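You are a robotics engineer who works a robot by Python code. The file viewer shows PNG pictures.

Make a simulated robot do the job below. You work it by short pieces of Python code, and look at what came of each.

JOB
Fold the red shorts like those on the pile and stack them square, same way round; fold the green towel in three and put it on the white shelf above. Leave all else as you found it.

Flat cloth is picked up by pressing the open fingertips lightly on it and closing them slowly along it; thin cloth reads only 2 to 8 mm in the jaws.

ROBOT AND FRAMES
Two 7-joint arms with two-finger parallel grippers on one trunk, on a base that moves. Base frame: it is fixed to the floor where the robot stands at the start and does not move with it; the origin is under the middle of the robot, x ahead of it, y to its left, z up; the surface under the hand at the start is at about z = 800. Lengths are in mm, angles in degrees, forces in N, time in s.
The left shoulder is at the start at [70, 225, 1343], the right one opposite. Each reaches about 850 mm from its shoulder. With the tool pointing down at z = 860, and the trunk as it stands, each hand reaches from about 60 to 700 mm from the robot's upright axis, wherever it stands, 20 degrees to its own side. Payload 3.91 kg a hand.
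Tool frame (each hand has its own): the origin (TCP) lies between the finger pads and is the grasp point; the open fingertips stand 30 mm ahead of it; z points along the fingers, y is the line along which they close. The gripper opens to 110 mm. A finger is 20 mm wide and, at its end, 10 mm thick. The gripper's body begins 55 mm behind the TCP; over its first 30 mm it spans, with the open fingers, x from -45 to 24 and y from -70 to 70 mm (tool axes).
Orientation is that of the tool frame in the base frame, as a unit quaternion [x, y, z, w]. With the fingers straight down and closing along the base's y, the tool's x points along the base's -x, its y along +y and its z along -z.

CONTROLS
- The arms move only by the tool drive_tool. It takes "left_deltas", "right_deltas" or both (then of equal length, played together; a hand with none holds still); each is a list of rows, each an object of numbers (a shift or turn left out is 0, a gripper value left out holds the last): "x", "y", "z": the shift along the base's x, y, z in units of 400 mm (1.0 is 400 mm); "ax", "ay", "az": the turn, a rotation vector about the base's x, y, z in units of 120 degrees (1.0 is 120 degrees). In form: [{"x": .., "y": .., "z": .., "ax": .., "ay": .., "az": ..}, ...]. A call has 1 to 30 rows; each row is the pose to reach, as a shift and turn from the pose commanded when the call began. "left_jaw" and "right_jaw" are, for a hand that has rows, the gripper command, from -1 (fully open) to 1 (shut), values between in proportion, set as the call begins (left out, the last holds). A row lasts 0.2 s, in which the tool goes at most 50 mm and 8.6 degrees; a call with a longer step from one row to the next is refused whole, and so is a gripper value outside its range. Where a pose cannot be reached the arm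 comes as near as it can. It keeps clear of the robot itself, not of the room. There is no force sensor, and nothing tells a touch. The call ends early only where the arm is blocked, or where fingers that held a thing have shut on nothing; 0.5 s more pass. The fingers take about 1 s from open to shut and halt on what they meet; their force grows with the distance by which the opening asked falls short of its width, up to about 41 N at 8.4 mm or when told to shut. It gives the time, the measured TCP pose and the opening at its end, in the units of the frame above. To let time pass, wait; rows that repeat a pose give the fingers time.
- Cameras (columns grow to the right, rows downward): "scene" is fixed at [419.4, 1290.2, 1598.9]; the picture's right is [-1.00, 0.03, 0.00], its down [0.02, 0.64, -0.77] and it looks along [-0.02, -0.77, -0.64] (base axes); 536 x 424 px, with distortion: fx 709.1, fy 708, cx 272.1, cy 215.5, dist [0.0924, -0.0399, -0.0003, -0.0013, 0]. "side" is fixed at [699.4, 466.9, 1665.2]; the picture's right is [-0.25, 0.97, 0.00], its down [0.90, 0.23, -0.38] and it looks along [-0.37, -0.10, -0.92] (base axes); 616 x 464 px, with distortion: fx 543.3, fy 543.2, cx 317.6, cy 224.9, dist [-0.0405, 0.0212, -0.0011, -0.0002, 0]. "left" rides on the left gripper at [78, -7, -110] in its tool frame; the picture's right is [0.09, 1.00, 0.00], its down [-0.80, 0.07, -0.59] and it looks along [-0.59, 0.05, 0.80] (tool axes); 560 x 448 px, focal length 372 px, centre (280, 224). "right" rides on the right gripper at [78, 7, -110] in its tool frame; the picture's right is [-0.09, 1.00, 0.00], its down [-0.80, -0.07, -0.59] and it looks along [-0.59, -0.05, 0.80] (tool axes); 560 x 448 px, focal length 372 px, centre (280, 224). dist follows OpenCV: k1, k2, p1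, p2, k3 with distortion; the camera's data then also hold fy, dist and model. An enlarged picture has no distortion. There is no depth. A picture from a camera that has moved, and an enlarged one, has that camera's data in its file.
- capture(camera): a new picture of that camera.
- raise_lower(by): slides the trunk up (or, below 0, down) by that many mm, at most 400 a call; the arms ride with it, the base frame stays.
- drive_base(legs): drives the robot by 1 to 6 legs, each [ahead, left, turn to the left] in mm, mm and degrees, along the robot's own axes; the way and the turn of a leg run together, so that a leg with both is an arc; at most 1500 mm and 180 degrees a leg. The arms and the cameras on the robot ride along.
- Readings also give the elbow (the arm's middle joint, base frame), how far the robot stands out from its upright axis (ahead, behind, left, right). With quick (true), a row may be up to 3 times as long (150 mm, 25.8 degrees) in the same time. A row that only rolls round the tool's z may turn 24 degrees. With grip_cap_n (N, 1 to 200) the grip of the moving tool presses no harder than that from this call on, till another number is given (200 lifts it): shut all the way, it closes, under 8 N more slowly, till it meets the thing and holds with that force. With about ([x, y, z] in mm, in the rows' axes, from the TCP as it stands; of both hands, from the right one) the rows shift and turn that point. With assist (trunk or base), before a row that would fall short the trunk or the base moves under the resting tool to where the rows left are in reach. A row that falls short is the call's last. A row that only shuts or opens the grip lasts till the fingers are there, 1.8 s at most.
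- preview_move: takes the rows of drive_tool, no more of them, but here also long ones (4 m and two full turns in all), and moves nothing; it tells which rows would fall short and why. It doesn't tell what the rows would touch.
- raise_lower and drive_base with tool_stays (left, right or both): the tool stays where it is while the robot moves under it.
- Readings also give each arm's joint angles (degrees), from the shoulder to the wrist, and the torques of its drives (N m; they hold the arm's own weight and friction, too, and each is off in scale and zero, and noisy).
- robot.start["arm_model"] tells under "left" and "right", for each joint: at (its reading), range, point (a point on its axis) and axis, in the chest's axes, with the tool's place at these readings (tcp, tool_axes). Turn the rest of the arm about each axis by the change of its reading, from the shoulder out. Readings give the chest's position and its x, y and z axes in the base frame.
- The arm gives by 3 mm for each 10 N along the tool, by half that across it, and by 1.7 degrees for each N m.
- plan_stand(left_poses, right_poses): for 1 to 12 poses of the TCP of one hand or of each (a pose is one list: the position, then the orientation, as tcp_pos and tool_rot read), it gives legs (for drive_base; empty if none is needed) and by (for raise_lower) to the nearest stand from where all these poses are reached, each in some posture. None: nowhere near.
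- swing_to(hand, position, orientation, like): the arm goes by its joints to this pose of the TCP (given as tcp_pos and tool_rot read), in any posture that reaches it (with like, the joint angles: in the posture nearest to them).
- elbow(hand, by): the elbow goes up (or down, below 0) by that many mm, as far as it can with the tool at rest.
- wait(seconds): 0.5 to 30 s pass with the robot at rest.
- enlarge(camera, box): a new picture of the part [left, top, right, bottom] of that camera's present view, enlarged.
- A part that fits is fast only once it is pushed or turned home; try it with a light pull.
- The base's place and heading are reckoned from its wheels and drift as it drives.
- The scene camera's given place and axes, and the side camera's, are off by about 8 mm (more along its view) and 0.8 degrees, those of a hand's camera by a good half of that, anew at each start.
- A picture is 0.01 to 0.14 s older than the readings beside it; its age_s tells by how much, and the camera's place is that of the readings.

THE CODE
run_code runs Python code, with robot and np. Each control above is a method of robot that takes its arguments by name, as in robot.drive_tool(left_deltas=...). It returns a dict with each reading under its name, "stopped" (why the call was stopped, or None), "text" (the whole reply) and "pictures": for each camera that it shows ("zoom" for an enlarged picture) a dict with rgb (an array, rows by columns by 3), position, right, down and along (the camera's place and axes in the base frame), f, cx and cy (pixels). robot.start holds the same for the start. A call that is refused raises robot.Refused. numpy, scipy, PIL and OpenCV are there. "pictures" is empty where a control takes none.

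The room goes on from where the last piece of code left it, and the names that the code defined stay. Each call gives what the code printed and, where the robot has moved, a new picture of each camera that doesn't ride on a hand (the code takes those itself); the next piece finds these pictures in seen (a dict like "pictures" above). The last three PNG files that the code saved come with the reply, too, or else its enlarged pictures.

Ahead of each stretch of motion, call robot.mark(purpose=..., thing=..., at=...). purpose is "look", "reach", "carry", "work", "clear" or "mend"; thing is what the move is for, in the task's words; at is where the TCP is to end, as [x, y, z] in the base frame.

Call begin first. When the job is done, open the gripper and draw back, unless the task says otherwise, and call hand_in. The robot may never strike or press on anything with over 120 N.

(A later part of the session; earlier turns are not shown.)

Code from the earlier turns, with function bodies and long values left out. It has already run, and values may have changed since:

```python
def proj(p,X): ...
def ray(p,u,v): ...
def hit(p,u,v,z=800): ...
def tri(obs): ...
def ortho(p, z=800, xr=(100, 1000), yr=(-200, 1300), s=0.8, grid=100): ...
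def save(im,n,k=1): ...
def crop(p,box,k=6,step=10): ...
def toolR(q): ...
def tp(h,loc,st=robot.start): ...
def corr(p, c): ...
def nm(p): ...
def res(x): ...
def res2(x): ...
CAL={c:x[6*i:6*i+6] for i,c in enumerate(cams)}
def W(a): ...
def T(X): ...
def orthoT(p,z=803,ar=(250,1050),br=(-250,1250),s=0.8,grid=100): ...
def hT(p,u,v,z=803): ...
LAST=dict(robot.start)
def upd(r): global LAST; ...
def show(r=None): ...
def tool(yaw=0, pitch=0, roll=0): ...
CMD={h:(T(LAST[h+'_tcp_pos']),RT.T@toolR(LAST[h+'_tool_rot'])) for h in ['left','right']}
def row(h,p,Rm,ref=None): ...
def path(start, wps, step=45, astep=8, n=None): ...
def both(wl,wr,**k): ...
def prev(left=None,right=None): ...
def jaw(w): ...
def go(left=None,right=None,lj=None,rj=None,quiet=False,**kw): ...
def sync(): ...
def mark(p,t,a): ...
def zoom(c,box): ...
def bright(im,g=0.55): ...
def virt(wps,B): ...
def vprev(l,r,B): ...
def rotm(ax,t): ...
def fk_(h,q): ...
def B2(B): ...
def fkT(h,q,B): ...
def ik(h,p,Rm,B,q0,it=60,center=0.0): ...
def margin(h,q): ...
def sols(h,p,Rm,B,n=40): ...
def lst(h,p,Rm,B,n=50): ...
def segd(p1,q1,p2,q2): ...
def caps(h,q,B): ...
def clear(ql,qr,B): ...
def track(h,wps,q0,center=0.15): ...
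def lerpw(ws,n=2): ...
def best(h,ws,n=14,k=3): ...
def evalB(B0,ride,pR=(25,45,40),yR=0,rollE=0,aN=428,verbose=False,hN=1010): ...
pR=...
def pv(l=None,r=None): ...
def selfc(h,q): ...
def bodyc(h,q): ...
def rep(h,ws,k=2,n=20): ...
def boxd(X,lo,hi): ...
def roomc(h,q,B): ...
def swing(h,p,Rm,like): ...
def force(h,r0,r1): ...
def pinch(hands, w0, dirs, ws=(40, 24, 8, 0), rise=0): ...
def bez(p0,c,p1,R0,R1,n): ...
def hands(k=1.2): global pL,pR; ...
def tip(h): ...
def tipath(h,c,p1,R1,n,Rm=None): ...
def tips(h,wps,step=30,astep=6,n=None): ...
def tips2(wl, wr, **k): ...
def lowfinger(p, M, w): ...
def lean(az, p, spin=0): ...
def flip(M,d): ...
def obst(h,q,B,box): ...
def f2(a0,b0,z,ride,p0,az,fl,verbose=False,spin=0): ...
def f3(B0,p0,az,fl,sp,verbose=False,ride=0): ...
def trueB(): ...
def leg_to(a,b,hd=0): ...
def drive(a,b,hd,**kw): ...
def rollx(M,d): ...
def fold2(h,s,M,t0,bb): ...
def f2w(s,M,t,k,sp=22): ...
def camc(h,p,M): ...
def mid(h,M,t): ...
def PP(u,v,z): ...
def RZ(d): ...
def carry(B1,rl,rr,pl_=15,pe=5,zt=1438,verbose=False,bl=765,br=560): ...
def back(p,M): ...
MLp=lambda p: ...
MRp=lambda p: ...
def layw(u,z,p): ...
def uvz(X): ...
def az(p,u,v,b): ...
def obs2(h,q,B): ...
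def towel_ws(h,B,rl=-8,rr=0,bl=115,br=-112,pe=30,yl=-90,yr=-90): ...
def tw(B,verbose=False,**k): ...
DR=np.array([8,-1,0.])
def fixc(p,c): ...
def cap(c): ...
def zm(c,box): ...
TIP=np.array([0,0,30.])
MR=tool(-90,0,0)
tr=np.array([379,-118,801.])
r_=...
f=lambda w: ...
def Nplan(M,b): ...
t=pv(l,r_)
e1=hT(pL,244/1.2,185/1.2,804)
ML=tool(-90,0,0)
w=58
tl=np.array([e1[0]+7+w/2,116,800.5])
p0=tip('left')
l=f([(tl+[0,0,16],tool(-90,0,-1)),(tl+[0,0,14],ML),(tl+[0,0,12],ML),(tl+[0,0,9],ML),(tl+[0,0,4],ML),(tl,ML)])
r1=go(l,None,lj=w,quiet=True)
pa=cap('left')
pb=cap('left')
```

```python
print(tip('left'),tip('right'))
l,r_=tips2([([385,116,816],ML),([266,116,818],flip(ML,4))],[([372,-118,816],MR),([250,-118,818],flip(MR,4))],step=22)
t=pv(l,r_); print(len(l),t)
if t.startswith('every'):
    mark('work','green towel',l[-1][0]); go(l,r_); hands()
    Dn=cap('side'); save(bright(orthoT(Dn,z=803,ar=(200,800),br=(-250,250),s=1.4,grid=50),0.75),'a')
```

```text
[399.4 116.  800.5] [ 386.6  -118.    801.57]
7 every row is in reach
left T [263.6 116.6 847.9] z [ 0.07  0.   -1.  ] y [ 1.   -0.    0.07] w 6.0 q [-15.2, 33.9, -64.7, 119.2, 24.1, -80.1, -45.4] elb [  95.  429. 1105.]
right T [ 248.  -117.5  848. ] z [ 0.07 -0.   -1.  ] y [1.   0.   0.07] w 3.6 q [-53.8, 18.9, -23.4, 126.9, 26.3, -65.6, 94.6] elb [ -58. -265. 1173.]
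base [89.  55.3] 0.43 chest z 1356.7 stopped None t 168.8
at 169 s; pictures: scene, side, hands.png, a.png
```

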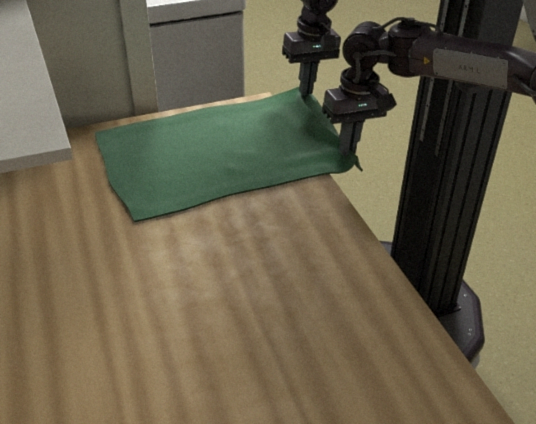

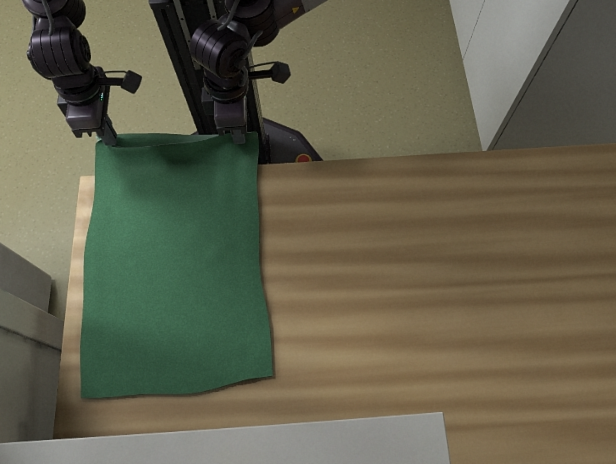

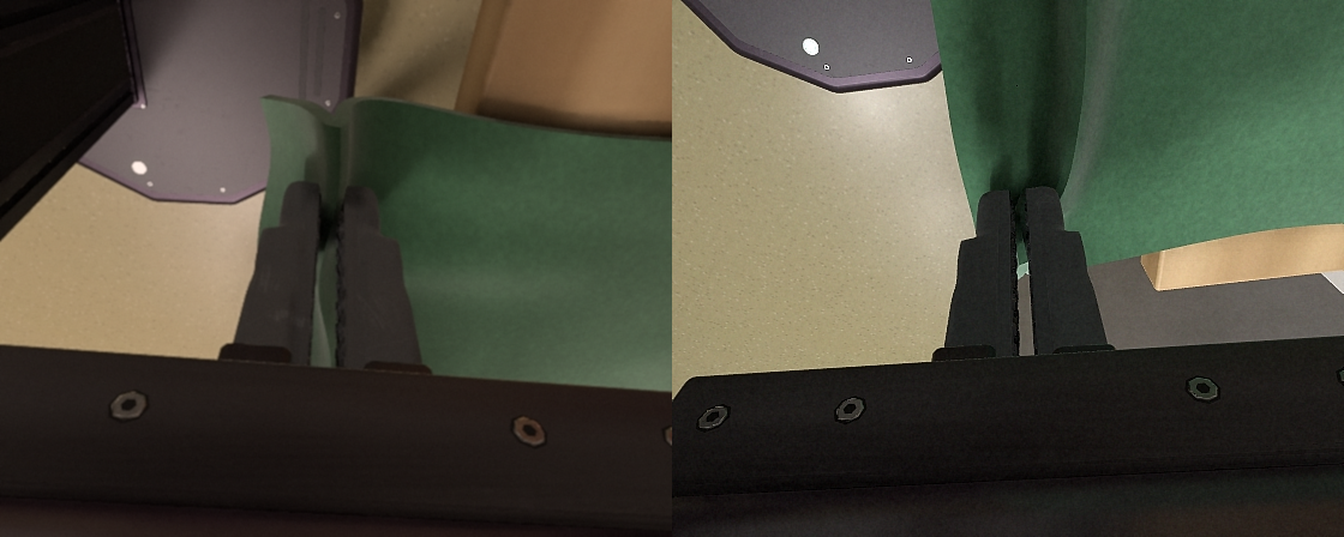

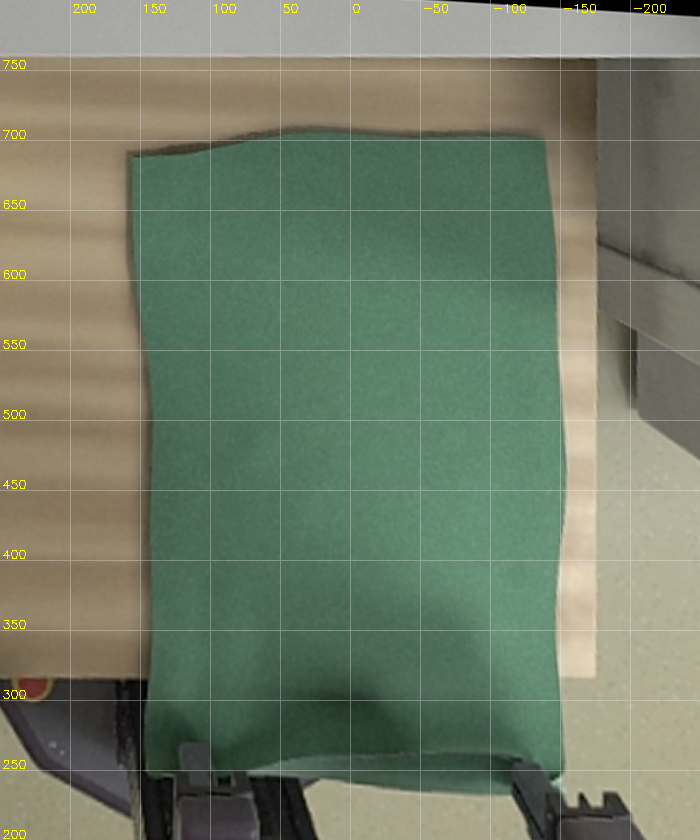

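```python
l,r_=tips2([([352,116,893],flip(ML,18)),([428,116,820],flip(ML,-8))],[([364,-118,918],flip(MR,18)),([465,-118,820],flip(MR,-8))],step=18,astep=5)
t=pv(l,r_); print(len(l),t)
if t.startswith('every'):
    mark('work','green towel',l[-1][0]); go(l,r_); hands()
    zd=zm('side',(60,160,300,410)); save(bright(orthoT(zd,z=808,ar=(280,750),br=(-220,220),s=1.6,grid=50),0.75),'a')
```

```text
17 every row is in reach
left T [433.5 116.4 850.2] z [-0.14 -0.   -0.99] y [ 0.99 -0.   -0.14] w 4.1 q [-6.6, 2.3, -31.8, 97.4, 21.3, -97.4, -80.2] elb [ 138.  278. 1057.]
right T [ 470.4 -117.3  849.3] z [-0.14  0.   -0.99] y [ 0.99  0.   -0.14] w 3.4 q [-6.1, 3.7, -16.4, 97.0, 29.0, -99.0, 78.1] elb [ 149. -187. 1057.]
base [89.  55.3] 0.43 chest z 1356.8 stopped None t 172.7
at 173 s; pictures: scene, side, hands.png, a.png
```

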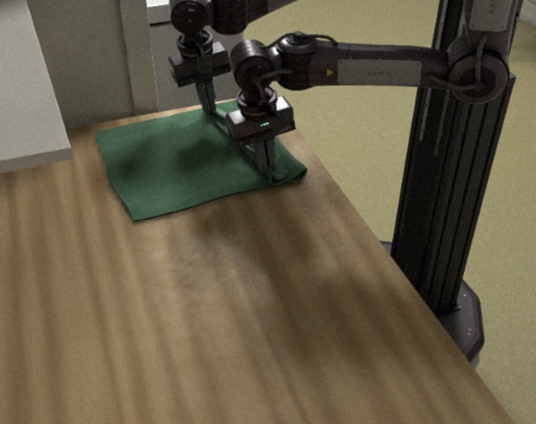

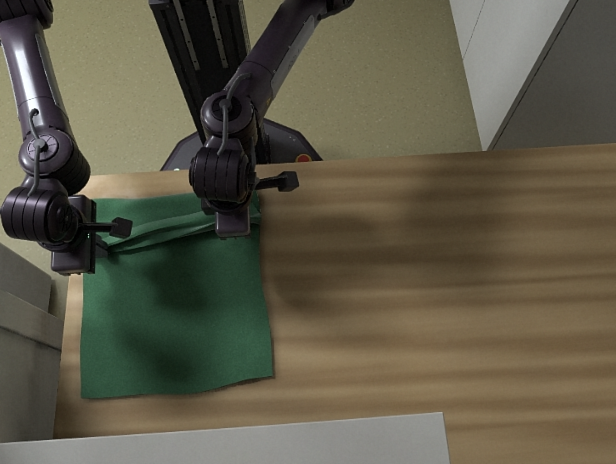

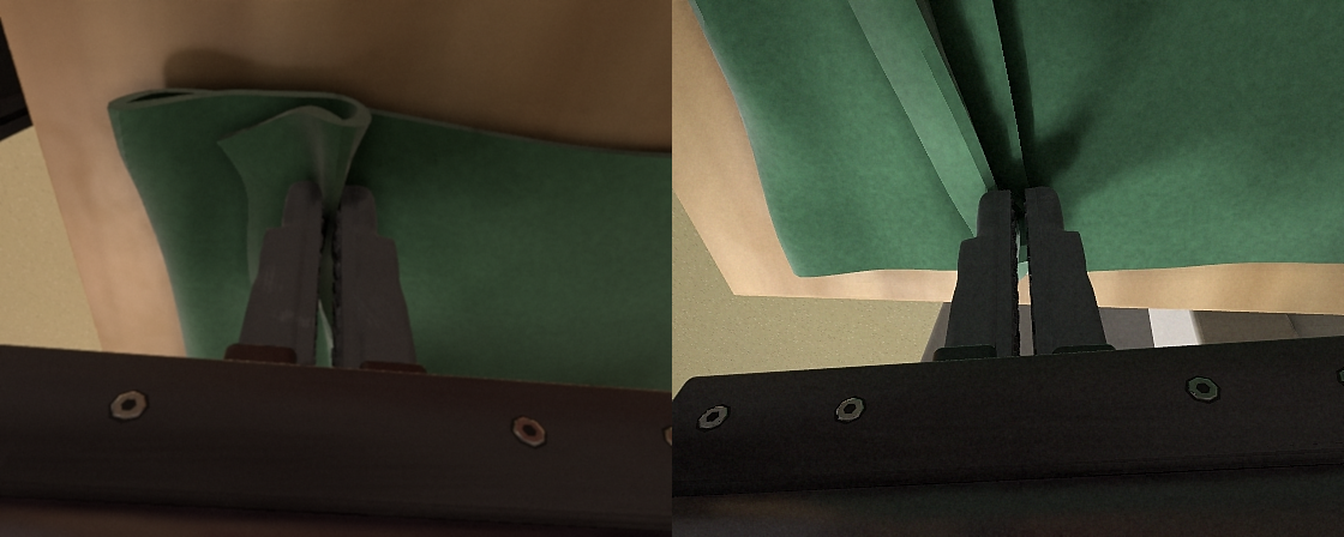

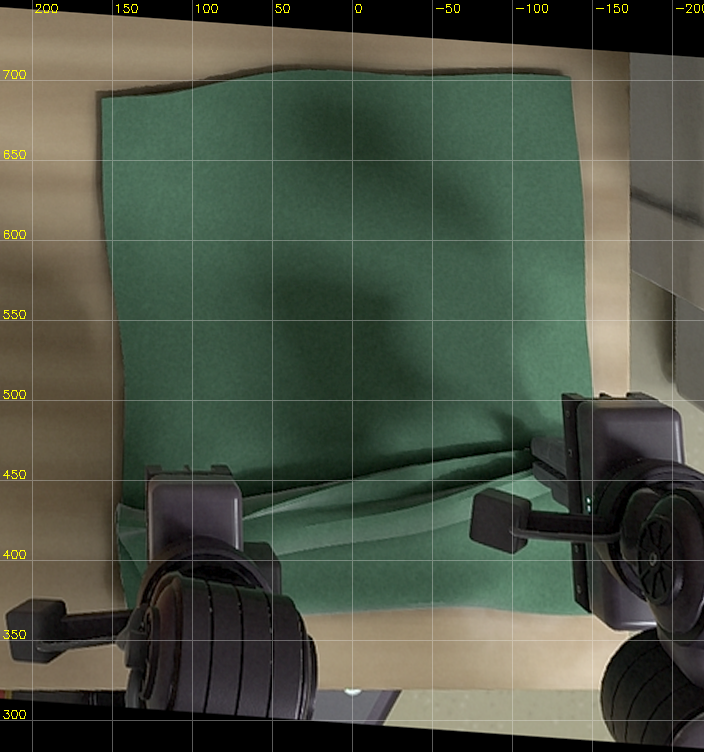

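```python
print('L fold',[hT(pL,u/1.2,v/1.2,809) for u,v in [(108,103),(120,160),(160,235),(186,345)]])
print('L strip',hT(pL,218/1.2,143/1.2,822),hT(pL,371/1.2,115/1.2,822))
print('R fold',[hT(pR,(u-672)/1.2,v/1.2,809) for u,v in [(800,276),(770,215),(752,135),(690,5)]])
zl=zm('left',(70,50,340,266)); save(bright(zl['rgb'],0.6),'a',1.8)
```

```text
L fold [array([352.6, 136.2, 809. ]), array([352.6, 116.7, 809. ]), array([362.6,  87.5, 809. ]), array([366. ,  27.2, 809. ])]
L strip [393.5 133.4 822. ] [437.6 147.5 822. ]
R fold [array([ 363.3, -153.6,  809. ]), array([ 362.4, -122.6,  809. ]), array([369.9, -89.9, 809. ]), array([368. , -49.4, 809. ])]
at 173 s; pictures: a.png
```

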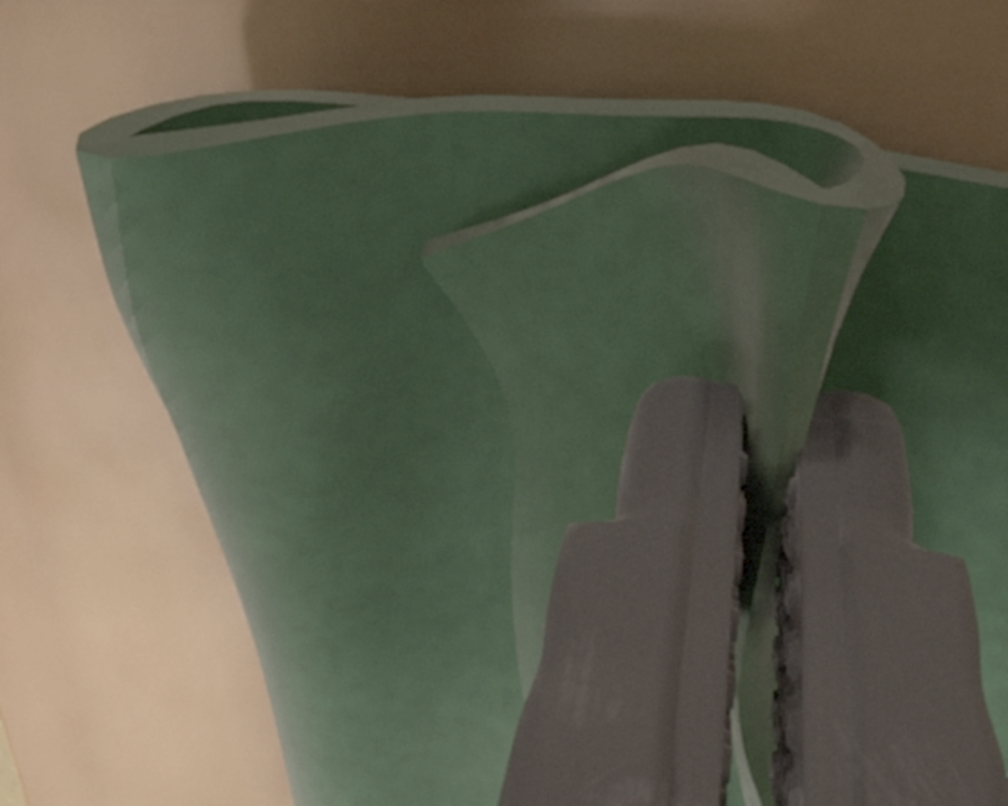

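```python
l=f([([428,116,821],flip(ML,-6)),([428,116,821],flip(ML,-3)),([428,116,820],ML),([428,116,816],ML),([430,116,809.5],ML)]); r_=f([([465,-118,821],flip(MR,-6)),([465,-118,821],flip(MR,-3)),([465,-118,820],MR),([465,-118,816],MR),([467,-118,809.5],MR)])
mark('work','green towel',[545,116,840]); go(l,r_,lj=80,rj=80,quiet=True); hands(); ha=np.hstack([pL['rgb'],pR['rgb']])
l,r_=tips2([([545,116,809],ML),([570,118,840],ML)],[([558,-118,809],MR),([580,-116,840],MR)],step=14)
t=pv(l,r_); print(len(l),t)
if t.startswith('every'):
    go(l,r_); hands(); save(bright(np.vstack([ha,np.hstack([pL['rgb'],pR['rgb']])]),0.75),'hands',1.1)
    zd=zm('side',(60,160,300,410)); save(bright(orthoT(zd,z=808,ar=(280,750),br=(-220,220),s=1.6,grid=50),0.75),'a')
```

```text
12 every row is in reach
left T [569.8 117.8 869.7] z [-0. -0. -1.] y [ 1. -0. -0.] w 80.2 q [11.0, -4.6, -24.1, 80.3, 14.6, -92.1, -80.9] elb [ 231.  246. 1068.]
right T [ 580.2 -115.3  869.7] z [ 0.  0. -1.] y [1. 0. 0.] w 80.1 q [8.6, -0.7, -12.8, 84.3, 27.5, -92.8, 75.9] elb [ 225. -164. 1063.]
base [89.  55.3] 0.43 chest z 1356.7 stopped None t 178.1
at 178 s; pictures: scene, side, hands.png, a.png
```

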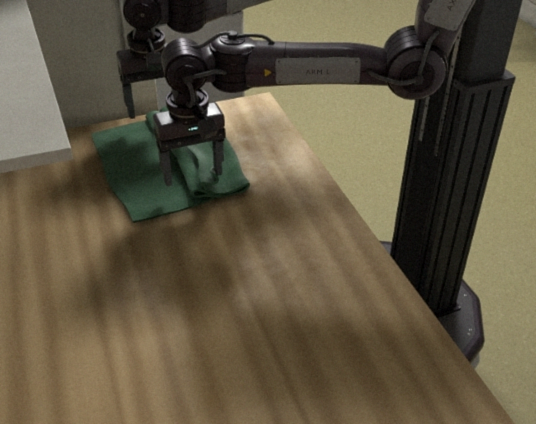

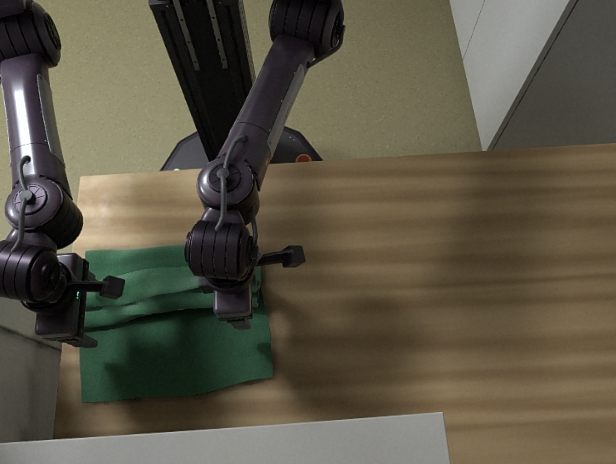

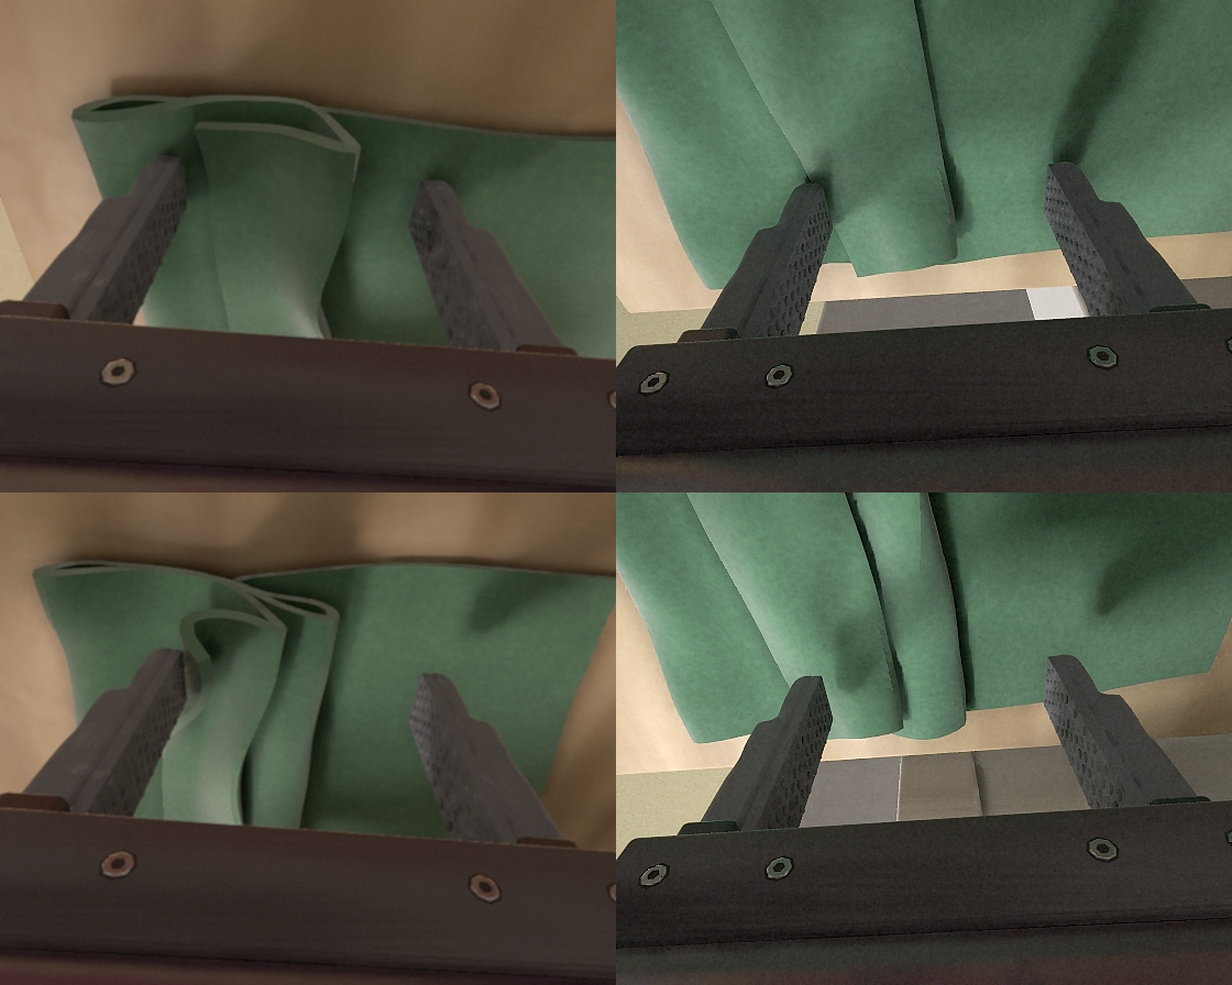

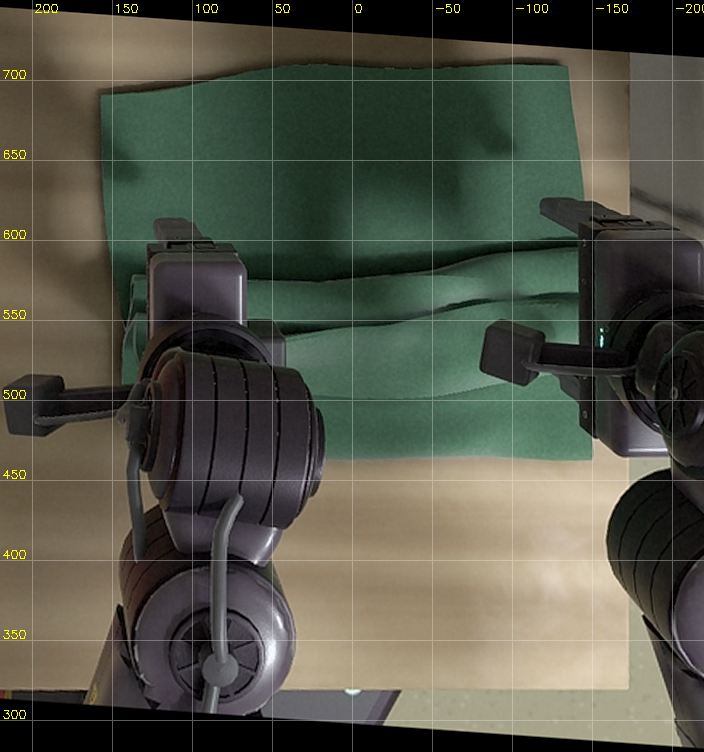

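```python
print('L fold',[hT(pL,u/1.1,(v-492)/1.1,809) for u,v in [(34,572),(45,620),(66,660),(78,735)]])
print('L strip',[hT(pL,u/1.1,(v-492)/1.1,z) for u,v,z in [(183,628,825),(205,665,815),(163,760,815),(284,628,822),(335,615,815)]])
print('R fold',[hT(pR,(u-616)/1.1,(v-492)/1.1,809) for u,v in [(695,742),(660,660),(645,590)]],'R strip',[hT(pR,(u-616)/1.1,(v-492)/1.1,813) for u,v in [(790,675),(745,590),(690,500)]])
Dn=cap('side'); print([hT(Dn,u,v,803) for u,v in [(82,402),(273,377),(180,396)]])
save(bright(zm('left',(10,40,330,296))['rgb'],0.6),'a',1.6); save(bright(zm('scene',(110,100,270,230))['rgb'],0.6),'b',1.6)
```

```text
L fold [array([469.7, 137.6, 809. ]), array([468.4, 119.4, 809. ]), array([472.2, 102.5, 809. ]), array([467.7,  63.1, 809. ])]
L strip [array([526.6, 127.8, 825. ]), array([531.3, 108.6, 815. ]), array([508.3,  56.5, 815. ]), array([562.4, 129.9, 822. ]), array([580.9, 133.9, 815. ])]
R fold [array([ 458.9, -151.2,  809. ]), array([ 462.4, -106.9,  809. ]), array([470.5, -77.8, 809. ])] R strip [array([ 518.1, -117.1,  813. ]), array([511.2, -80.3, 813. ]), array([503. , -49.6, 813. ])]
[array([ 708.4, -135.6,  803. ]), array([690.5, 157.3, 803. ]), array([709.2,  14.2, 803. ])]
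at 178 s; pictures: a.png, b.png
```

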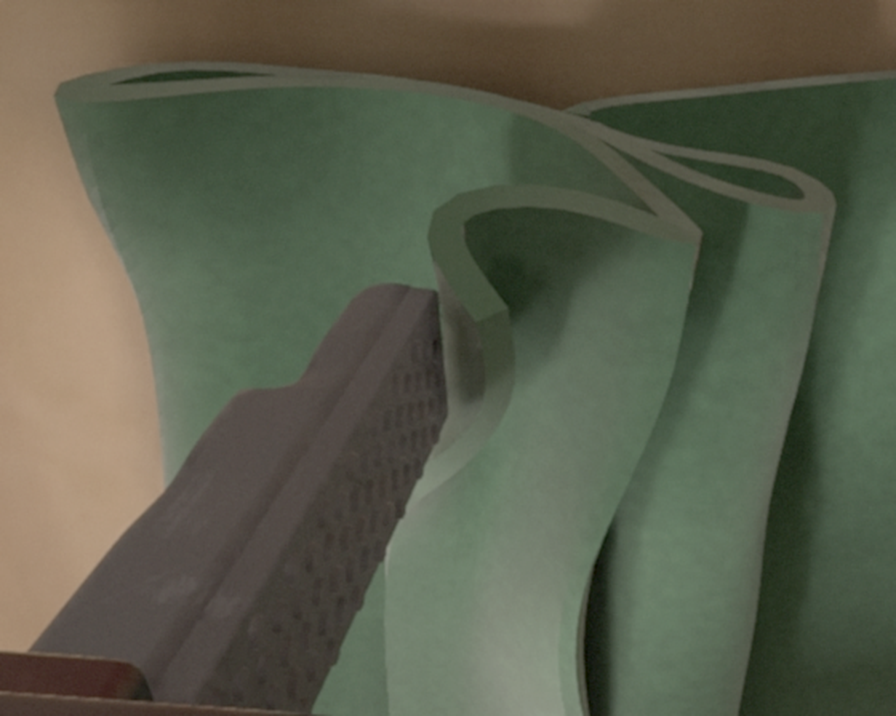

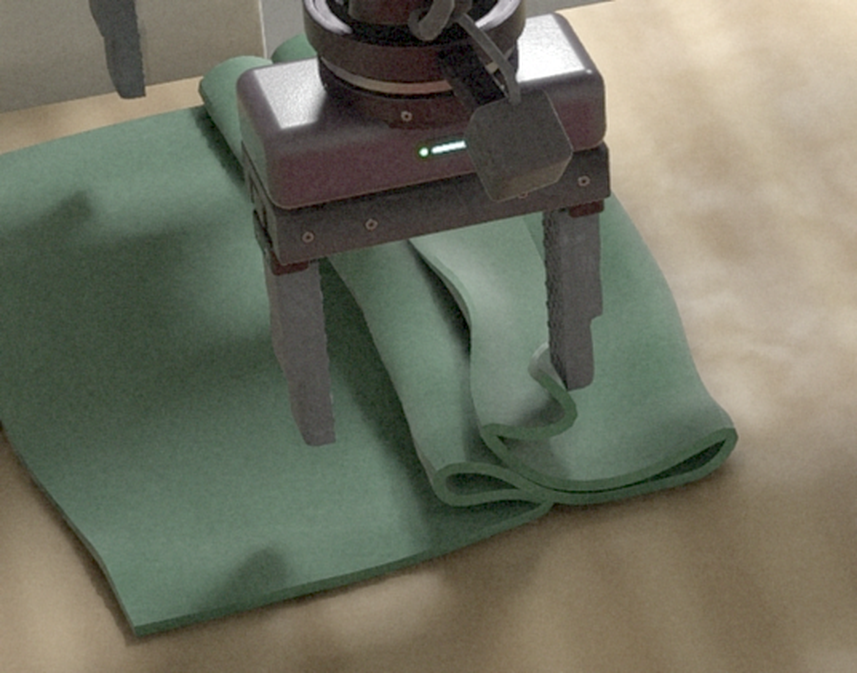

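```python
show()
```

```text
left T [569.8 117.8 869.7] z [-0. -0. -1.] y [ 1. -0. -0.] w 80.2 q [11.0, -4.6, -24.1, 80.3, 14.6, -92.1, -80.9] elb [ 231.  246. 1068.]
right T [ 580.2 -115.3  869.7] z [ 0.  0. -1.] y [1. 0. 0.] w 80.1 q [8.6, -0.7, -12.8, 84.3, 27.5, -92.8, 75.9] elb [ 225. -164. 1063.]
base [89.  55.3] 0.43 chest z 1356.7 stopped None t 178.1
at 178 s; pictures: none, as the robot has not moved
```

```python
hands()
ps=cap('scene'); pd=cap('side')
o=orthoT(pd,803,(380,800),(-250,250),1.6,50); save(o,'o')
save(np.hstack([ps['rgb'],pd['rgb'][:424]]),'fixed',1.2)
```

```text
at 178 s; pictures: hands.png, o.png, fixed.png
```

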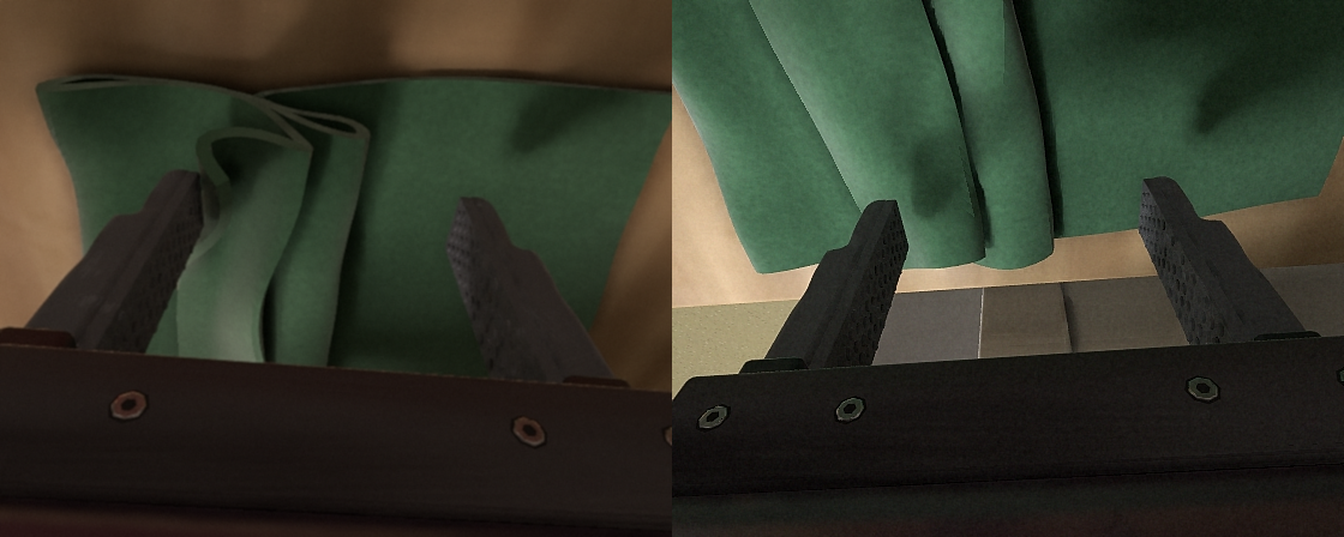

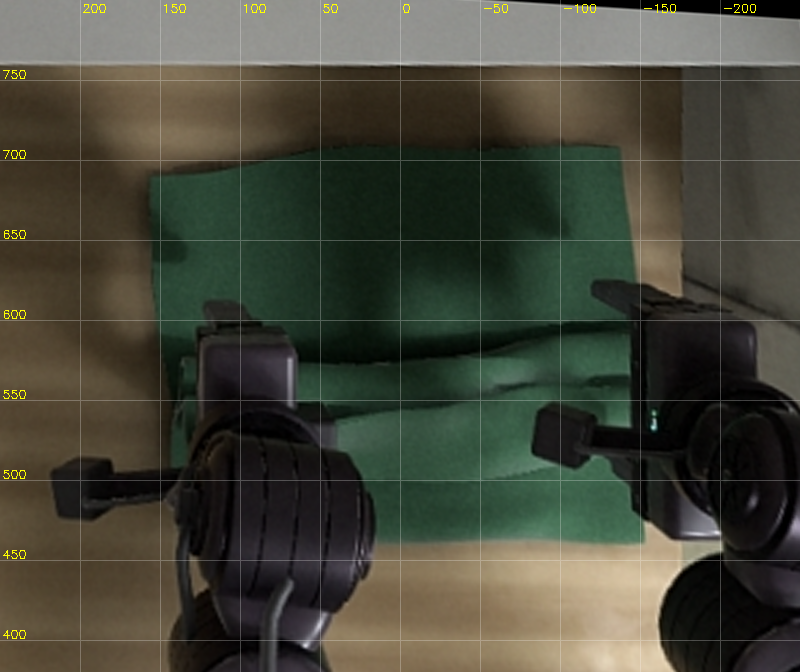

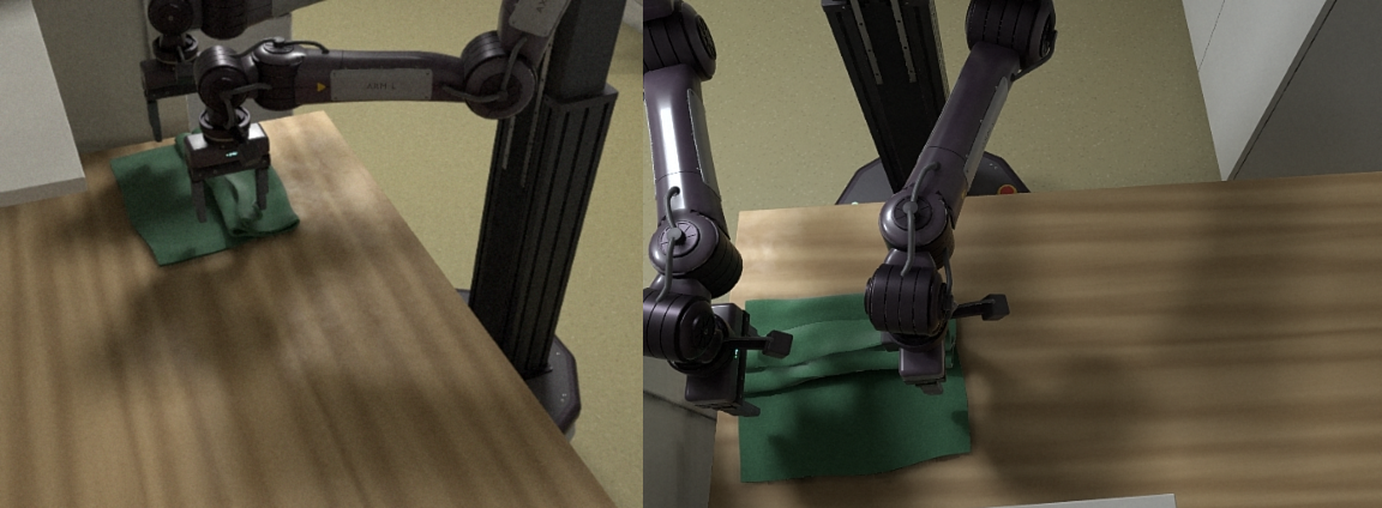

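```python
k=1.2
for nm,p,off,pts in [('L apex',pL,0,[(38,92,805),(55,135,805),(72,180,805),(80,230,805),(85,255,805)]),
                 ('L strip',pL,0,[(198,150,825),(178,280,812),(178,345,812)]),
                 ('R apex',pR,672,[(672,85,805),(700,155,805),(730,225,805),(755,268,805)]),
                 ('R strip',pR,672,[(752,0,812),(800,95,812),(860,205,812)])]:
    print(nm,[hT(p,(u-off)/k,v/k,z).tolist() for u,v,z in pts])
print('side',[hT(pd,(u-643)/1.2,v/1.2,805).tolist() for u,v in [(748,300),(790,299),(830,296),(865,294)]])
print(LAST['left_grip_width'], CMD)
```

```text
L apex [[467.0, 134.7, 805.0], [468.6, 119.6, 805.0], [470.1, 101.8, 805.0], [467.5, 78.6, 805.0], [466.4, 65.6, 805.0]]
L strip [[526.1, 127.2, 825.0], [508.1, 61.0, 812.0], [503.2, 19.8, 812.0]]
R apex [[460.3, -70.4, 805.0], [457.3, -96.3, 805.0], [454.5, -127.9, 805.0], [455.5, -151.1, 805.0]]
R strip [[503.3, -47.4, 812.0], [507.8, -76.2, 812.0], [516.3, -119.9, 812.0]]
side [[460.8, -147.5, 805.0], [463.4, -88.0, 805.0], [462.8, -31.6, 805.0], [463.2, 17.7, 805.0]]
80.2 {'left': (array([570., 118., 870.]), array([[-4.4408921e-16,  1.0000000e+00,  0.0000000e+00],
       [ 1.0000000e+00,  4.4408921e-16,  0.0000000e+00],
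       [ 0.0000000e+00,  0.0000000e+00, -1.0000000e+00]])), 'right': (array([ 580., -116.,  870.]), array([[-4.4408921e-16,  1.0000000e+00,  0.0000000e+00],
       [ 1.0000000e+00,  4.4408921e-16,  0.0000000e+00],
       [ 0.0000000e+00,  0.0000000e+00, -1.0000000e+00]]))}
at 178 s; pictures: none, as the robot has not moved
```

```python
M4=tool(-90,4,0)
wl=[((545,118,860),tool(-90,1,0)),((492,118,852),M4),((478,118,822),M4)]
wr=[((548,-117,856),tool(-90,1,0)),((484,-118,848),M4),((468,-118,822),M4)]
l,r=tips2(wl,wr)
t=pv(l,r); print(t[:200])
if t.lower().startswith('every'):
    mark('mend','green towel: take the first fold to lift out the pleat',(478,118,834))
    go(l,r,lj=46,rj=46)
    hands()
```

```text
every row is in reach
left T [476.  118.6 852.1] z [ 0.07  0.   -1.  ] y [ 1.   -0.    0.07] w 46.2 q [-4.8, 4.8, -32.8, 97.5, 16.9, -87.3, -74.5] elb [ 148.  291. 1057.]
right T [ 466.1 -117.1  852.1] z [ 0.07 -0.   -1.  ] y [1.   0.   0.07] w 46.1 q [-14.1, 3.6, -16.9, 104.7, 32.0, -86.0, 75.8] elb [ 107. -186. 1062.]
base [89.  55.3] 0.43 chest z 1356.8 stopped None t 179.9
at 180 s; pictures: scene, side, hands.png
```

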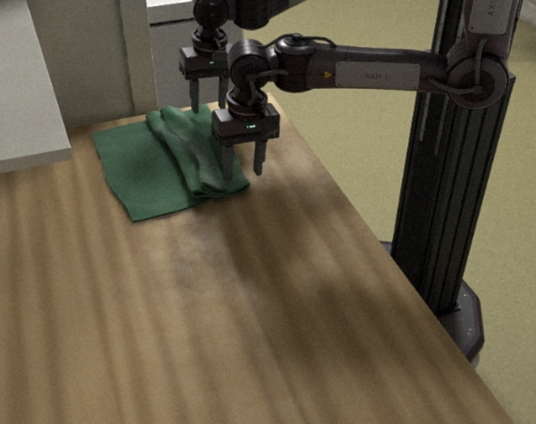

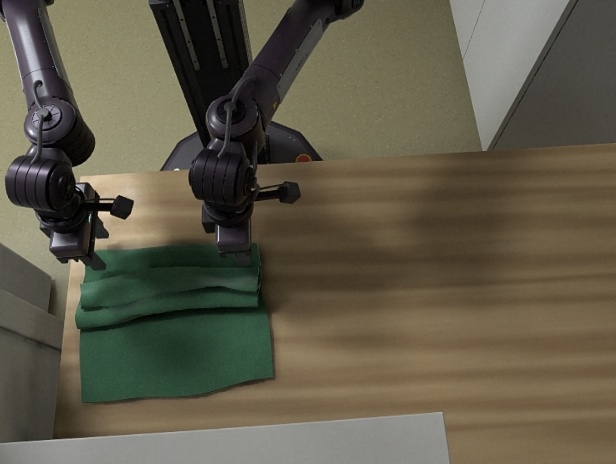

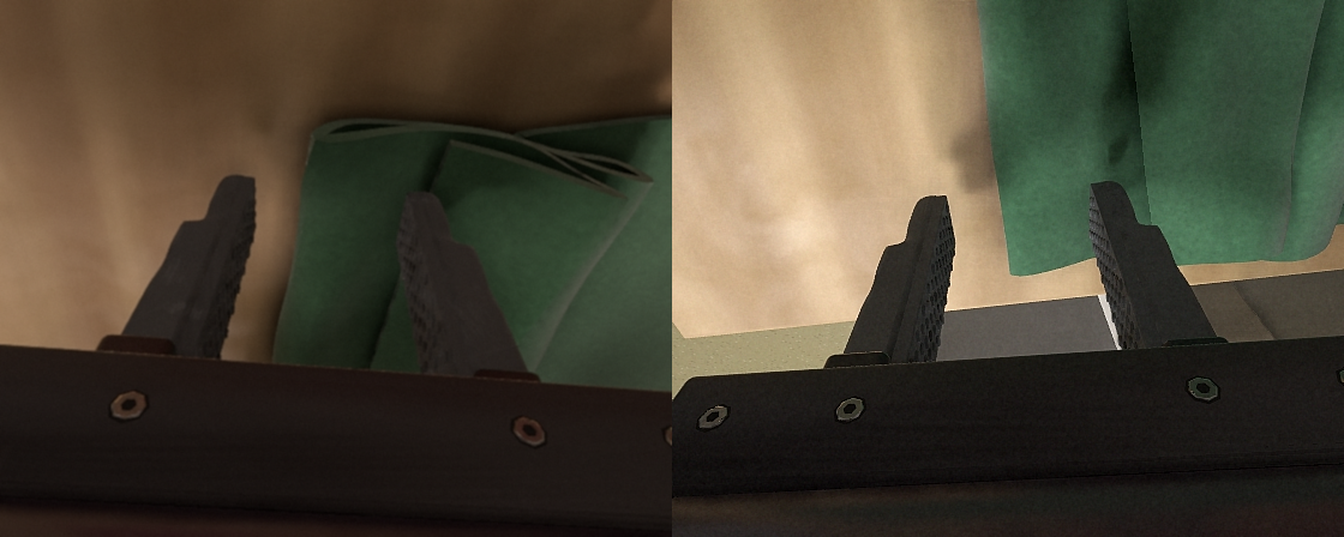

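```python
k=1.2
for nm,p,off,pts in [('L apex',pL,0,[(310,135,805),(305,170,805),(297,240,805),(285,300,805),(275,355,805)]),
                 ('L strip',pL,0,[(449,141,812),(432,185,812),(395,280,812),(372,365,812)]),
                 ('R apex',pR,672,[(981,5,805),(988,100,805),(1000,200,805),(1010,270,805)]),
                 ('R strip',pR,672,[(1128,5,812),(1138,110,812),(1150,215,812)])]:
    print(nm,[hT(p,(u-off)/k,v/k,z).tolist() for u,v,z in pts])
import cv2
ims=[]
for h,p in (('left',pL),('right',pR)):
    im=bright(p['rgb']).copy() if h=='left' else p['rgb'].copy()
    c,M=CMD[h]; tp=tip(h)
    for s in (-1,1):
        for dz,col in ((0,(255,0,0)),(-17,(255,255,0))):
            P=[tp+M@np.array([x,s*y,0])+[0,0,dz] for x,y in [(-10,23),(10,23),(10,33),(-10,33)]]
            uv=np.array([proj(p,W(q)) for q in P]).round().astype(np.int32)
            cv2.polylines(im,[uv],True,col,1)
    ims.append(im[60:300,140:460])
save(np.hstack(ims),'chk',2.2)
```

```text
L apex [[471.8, 135.7, 805.0], [470.7, 123.4, 805.0], [469.1, 94.8, 805.0], [465.3, 64.8, 805.0], [461.5, 31.3, 805.0]]
L strip [[515.7, 139.2, 812.0], [513.6, 123.7, 812.0], [507.9, 82.6, 812.0], [505.7, 33.1, 812.0]]
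R apex [[462.7, -55.9, 805.0], [461.7, -82.6, 805.0], [462.1, -119.0, 805.0], [463.0, -151.8, 805.0]]
R strip [[503.6, -59.1, 812.0], [509.0, -88.7, 812.0], [516.9, -128.3, 812.0]]
at 180 s; pictures: chk.png
```

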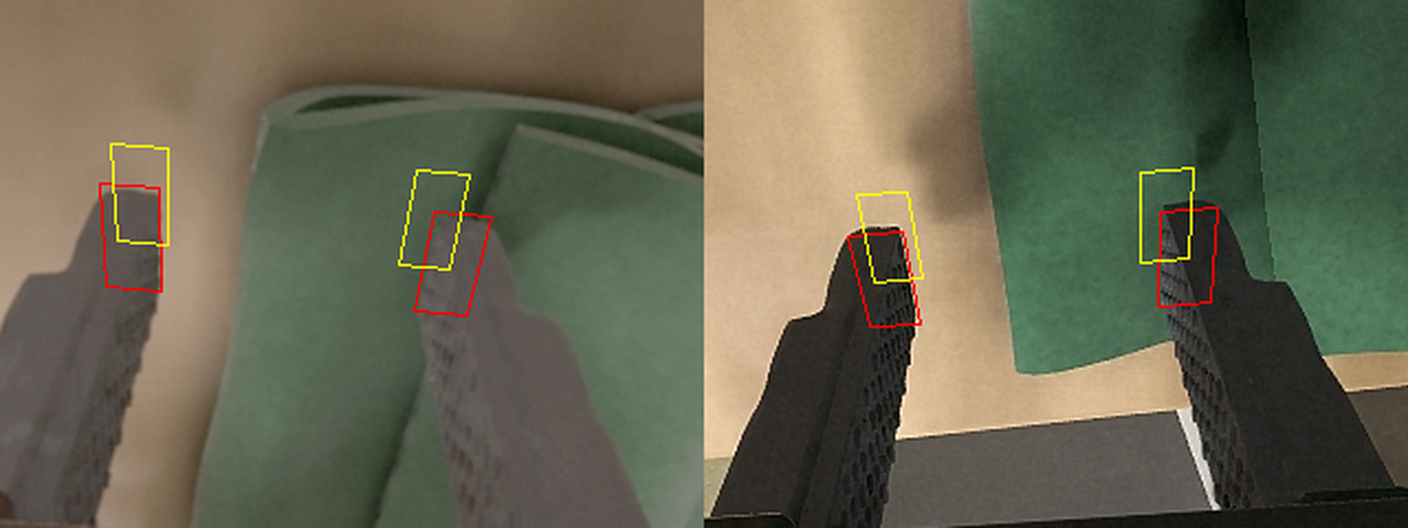

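```python
l,r=tips2([((476,118,803),M4)],[((470,-118,803),M4)],step=10)
go(l,r,quiet=True); show()
pinch(['left','right'],46,{'left':[0.75,0,0],'right':[0.75,0,0]},ws=(30,16,0))
hands()
```

```text
left T [474.1 118.3 835. ] z [ 0.07  0.   -1.  ] y [1.   0.   0.07] w 46.4 q [-5.3, 4.1, -32.3, 94.8, 16.4, -84.2, -74.5] elb [ 145.  288. 1057.]
right T [ 468.1 -116.4  834.6] z [ 0.07 -0.   -1.  ] y [1.   0.   0.07] w 46.1 q [-13.8, 1.1, -15.1, 101.2, 30.9, -82.8, 74.6] elb [ 109. -174. 1061.]
base [89.  55.3] 0.43 chest z 1357.0 stopped None t 180.7
30 [(28.1, [481.0, 118.1, 835.1]), (30.1, [475.0, -116.4, 834.6])]
16 [(16.7, [484.4, 117.5, 835.5]), (16.2, [479.8, -116.6, 835.0])]
0 [(5.3, [489.7, 118.0, 835.6]), (8.2, [483.4, -116.4, 835.1])]
at 185 s; pictures: scene, side, hands.png
```

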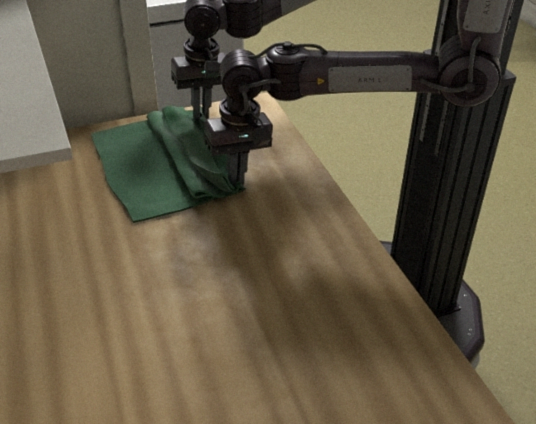

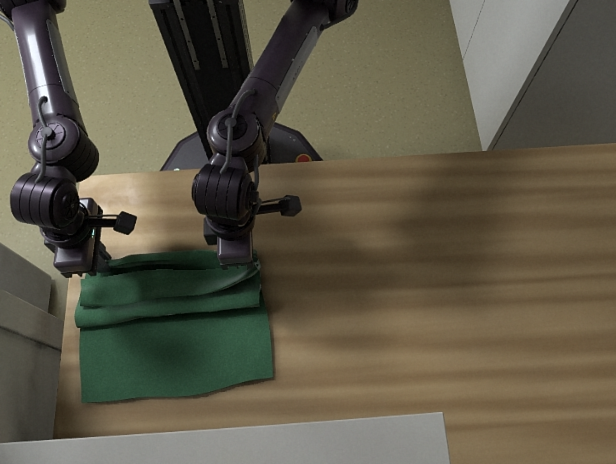

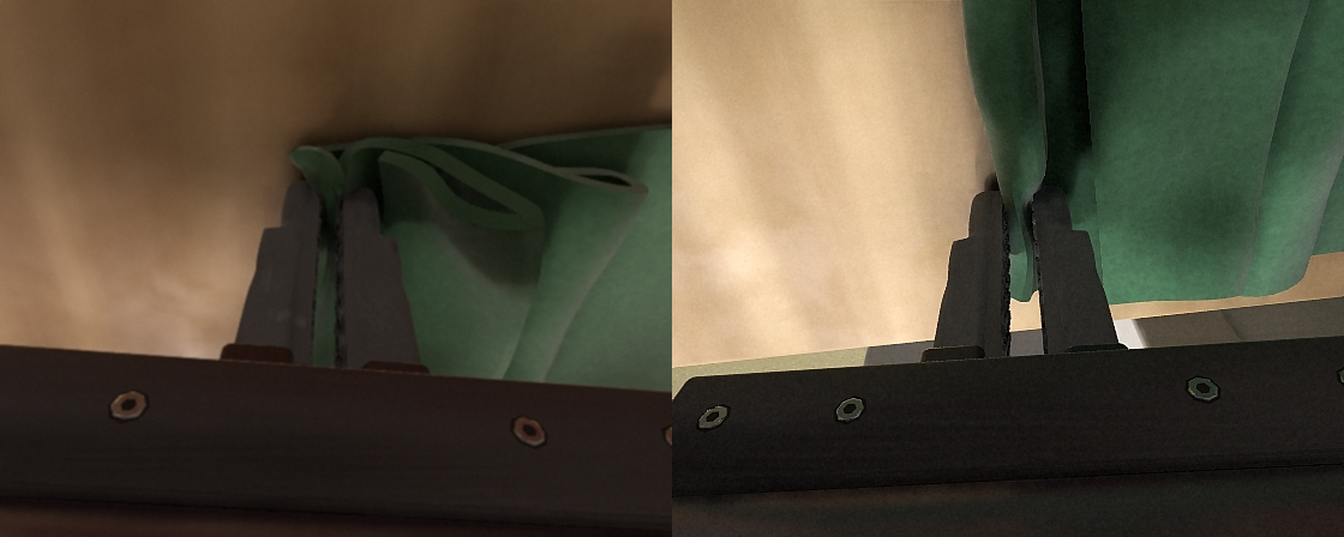

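```python
print(tip('left'),tip('right'))
wl=[((491,119,860),tool(-90,8,0)),((490,120,930),tool(-90,17,0)),((490,121,992),tool(-90,25,0))]
wr=[((486,-117,860),tool(-90,8,0)),((487,-116,930),tool(-90,17,0)),((488,-115,992),tool(-90,25,0))]
l,r=tips2(wl,wr,step=24)
t=pv(l,r); print(t[:300])
if t.lower().startswith('every'):
    mark('mend','green towel: lift the first fold so the pleat drops out',(478,121,1019))
    go(l,r)
    hands()
    z=zm('scene',[60,40,320,246]); save(z['rgb'],'z')
```

```text
[491.75 118.   803.  ] [ 485.75 -118.    803.  ]
every row is in reach
left T [ 477.   121.8 1019.3] z [ 0.42 -0.01 -0.91] y [0.91 0.   0.42] w 4.2 q [9.0, 28.2, -54.5, 127.8, 27.8, -95.8, -58.9] elb [ 209.  405. 1089.]
right T [ 475.5 -113.6 1019.9] z [ 0.42  0.   -0.91] y [0.91 0.   0.42] w 4.2 q [-14.0, 25.8, -28.1, 135.3, 33.5, -90.0, 94.3] elb [ 114. -295. 1086.]
base [89.  55.3] 0.43 chest z 1355.9 stopped None t 186.9
at 188 s; pictures: scene, side, hands.png, z.png
```

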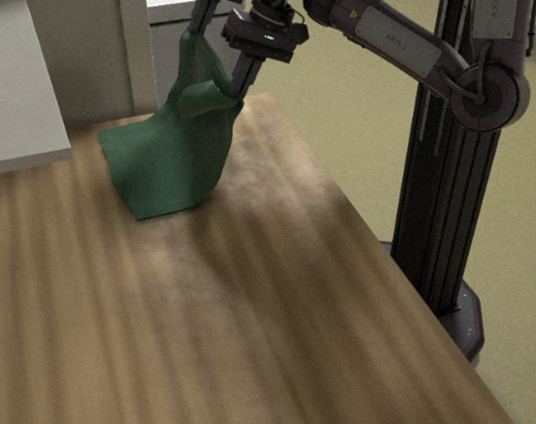

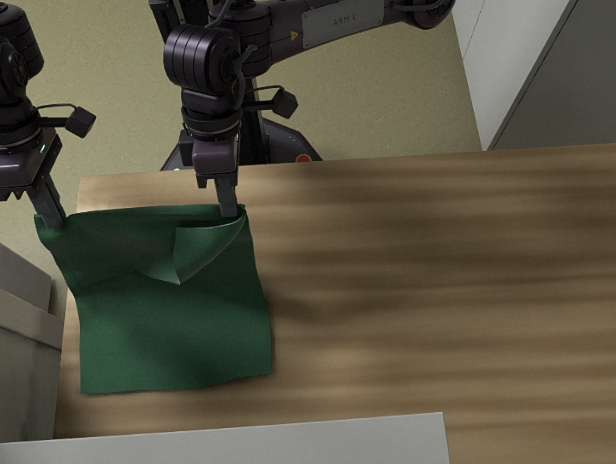

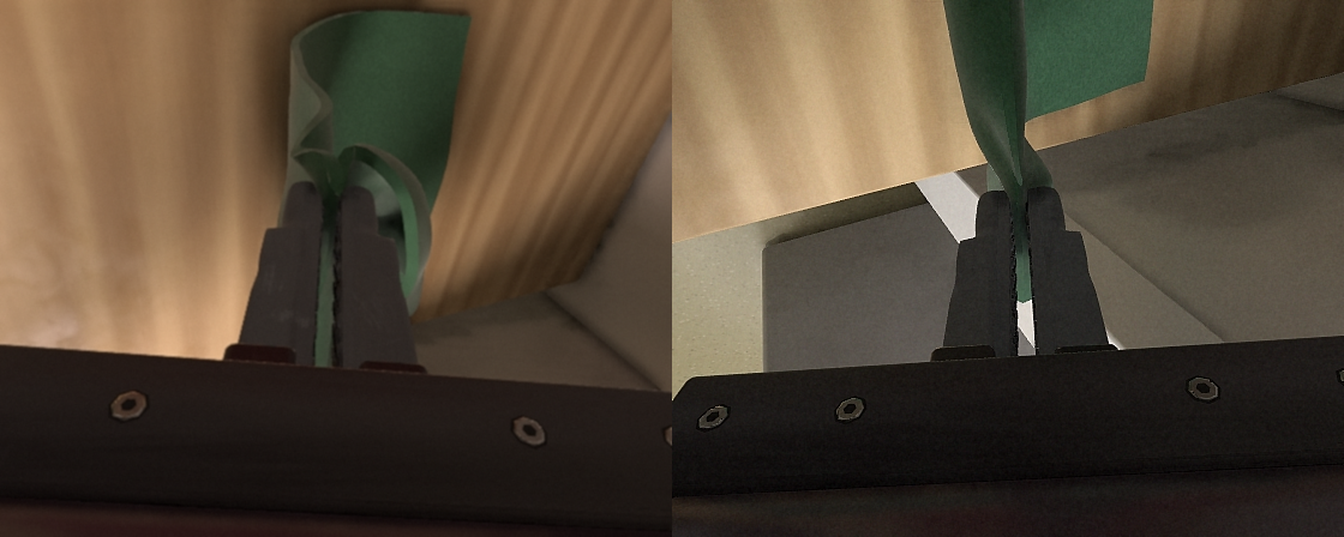

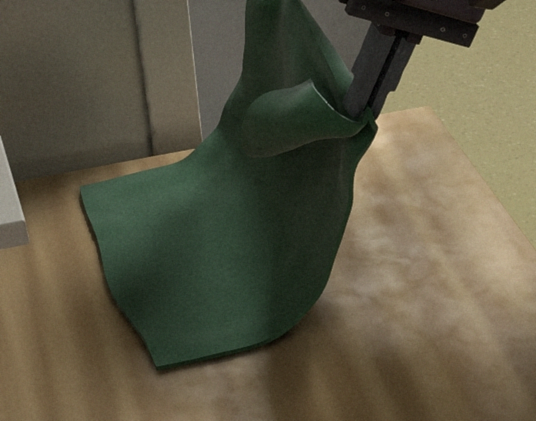

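```python
z1=zm('side',[120,165,290,293]); save(bright(z1['rgb']),'z1',1.5)
z2=zm('left',[200,70,400,290]); save(bright(z2['rgb']),'z2',1.5)
z3=zm('scene',[150,30,270,140]); save(bright(z3['rgb']),'z3',1.5)
```

```text
at 188 s; pictures: z1.png, z2.png, z3.png
```

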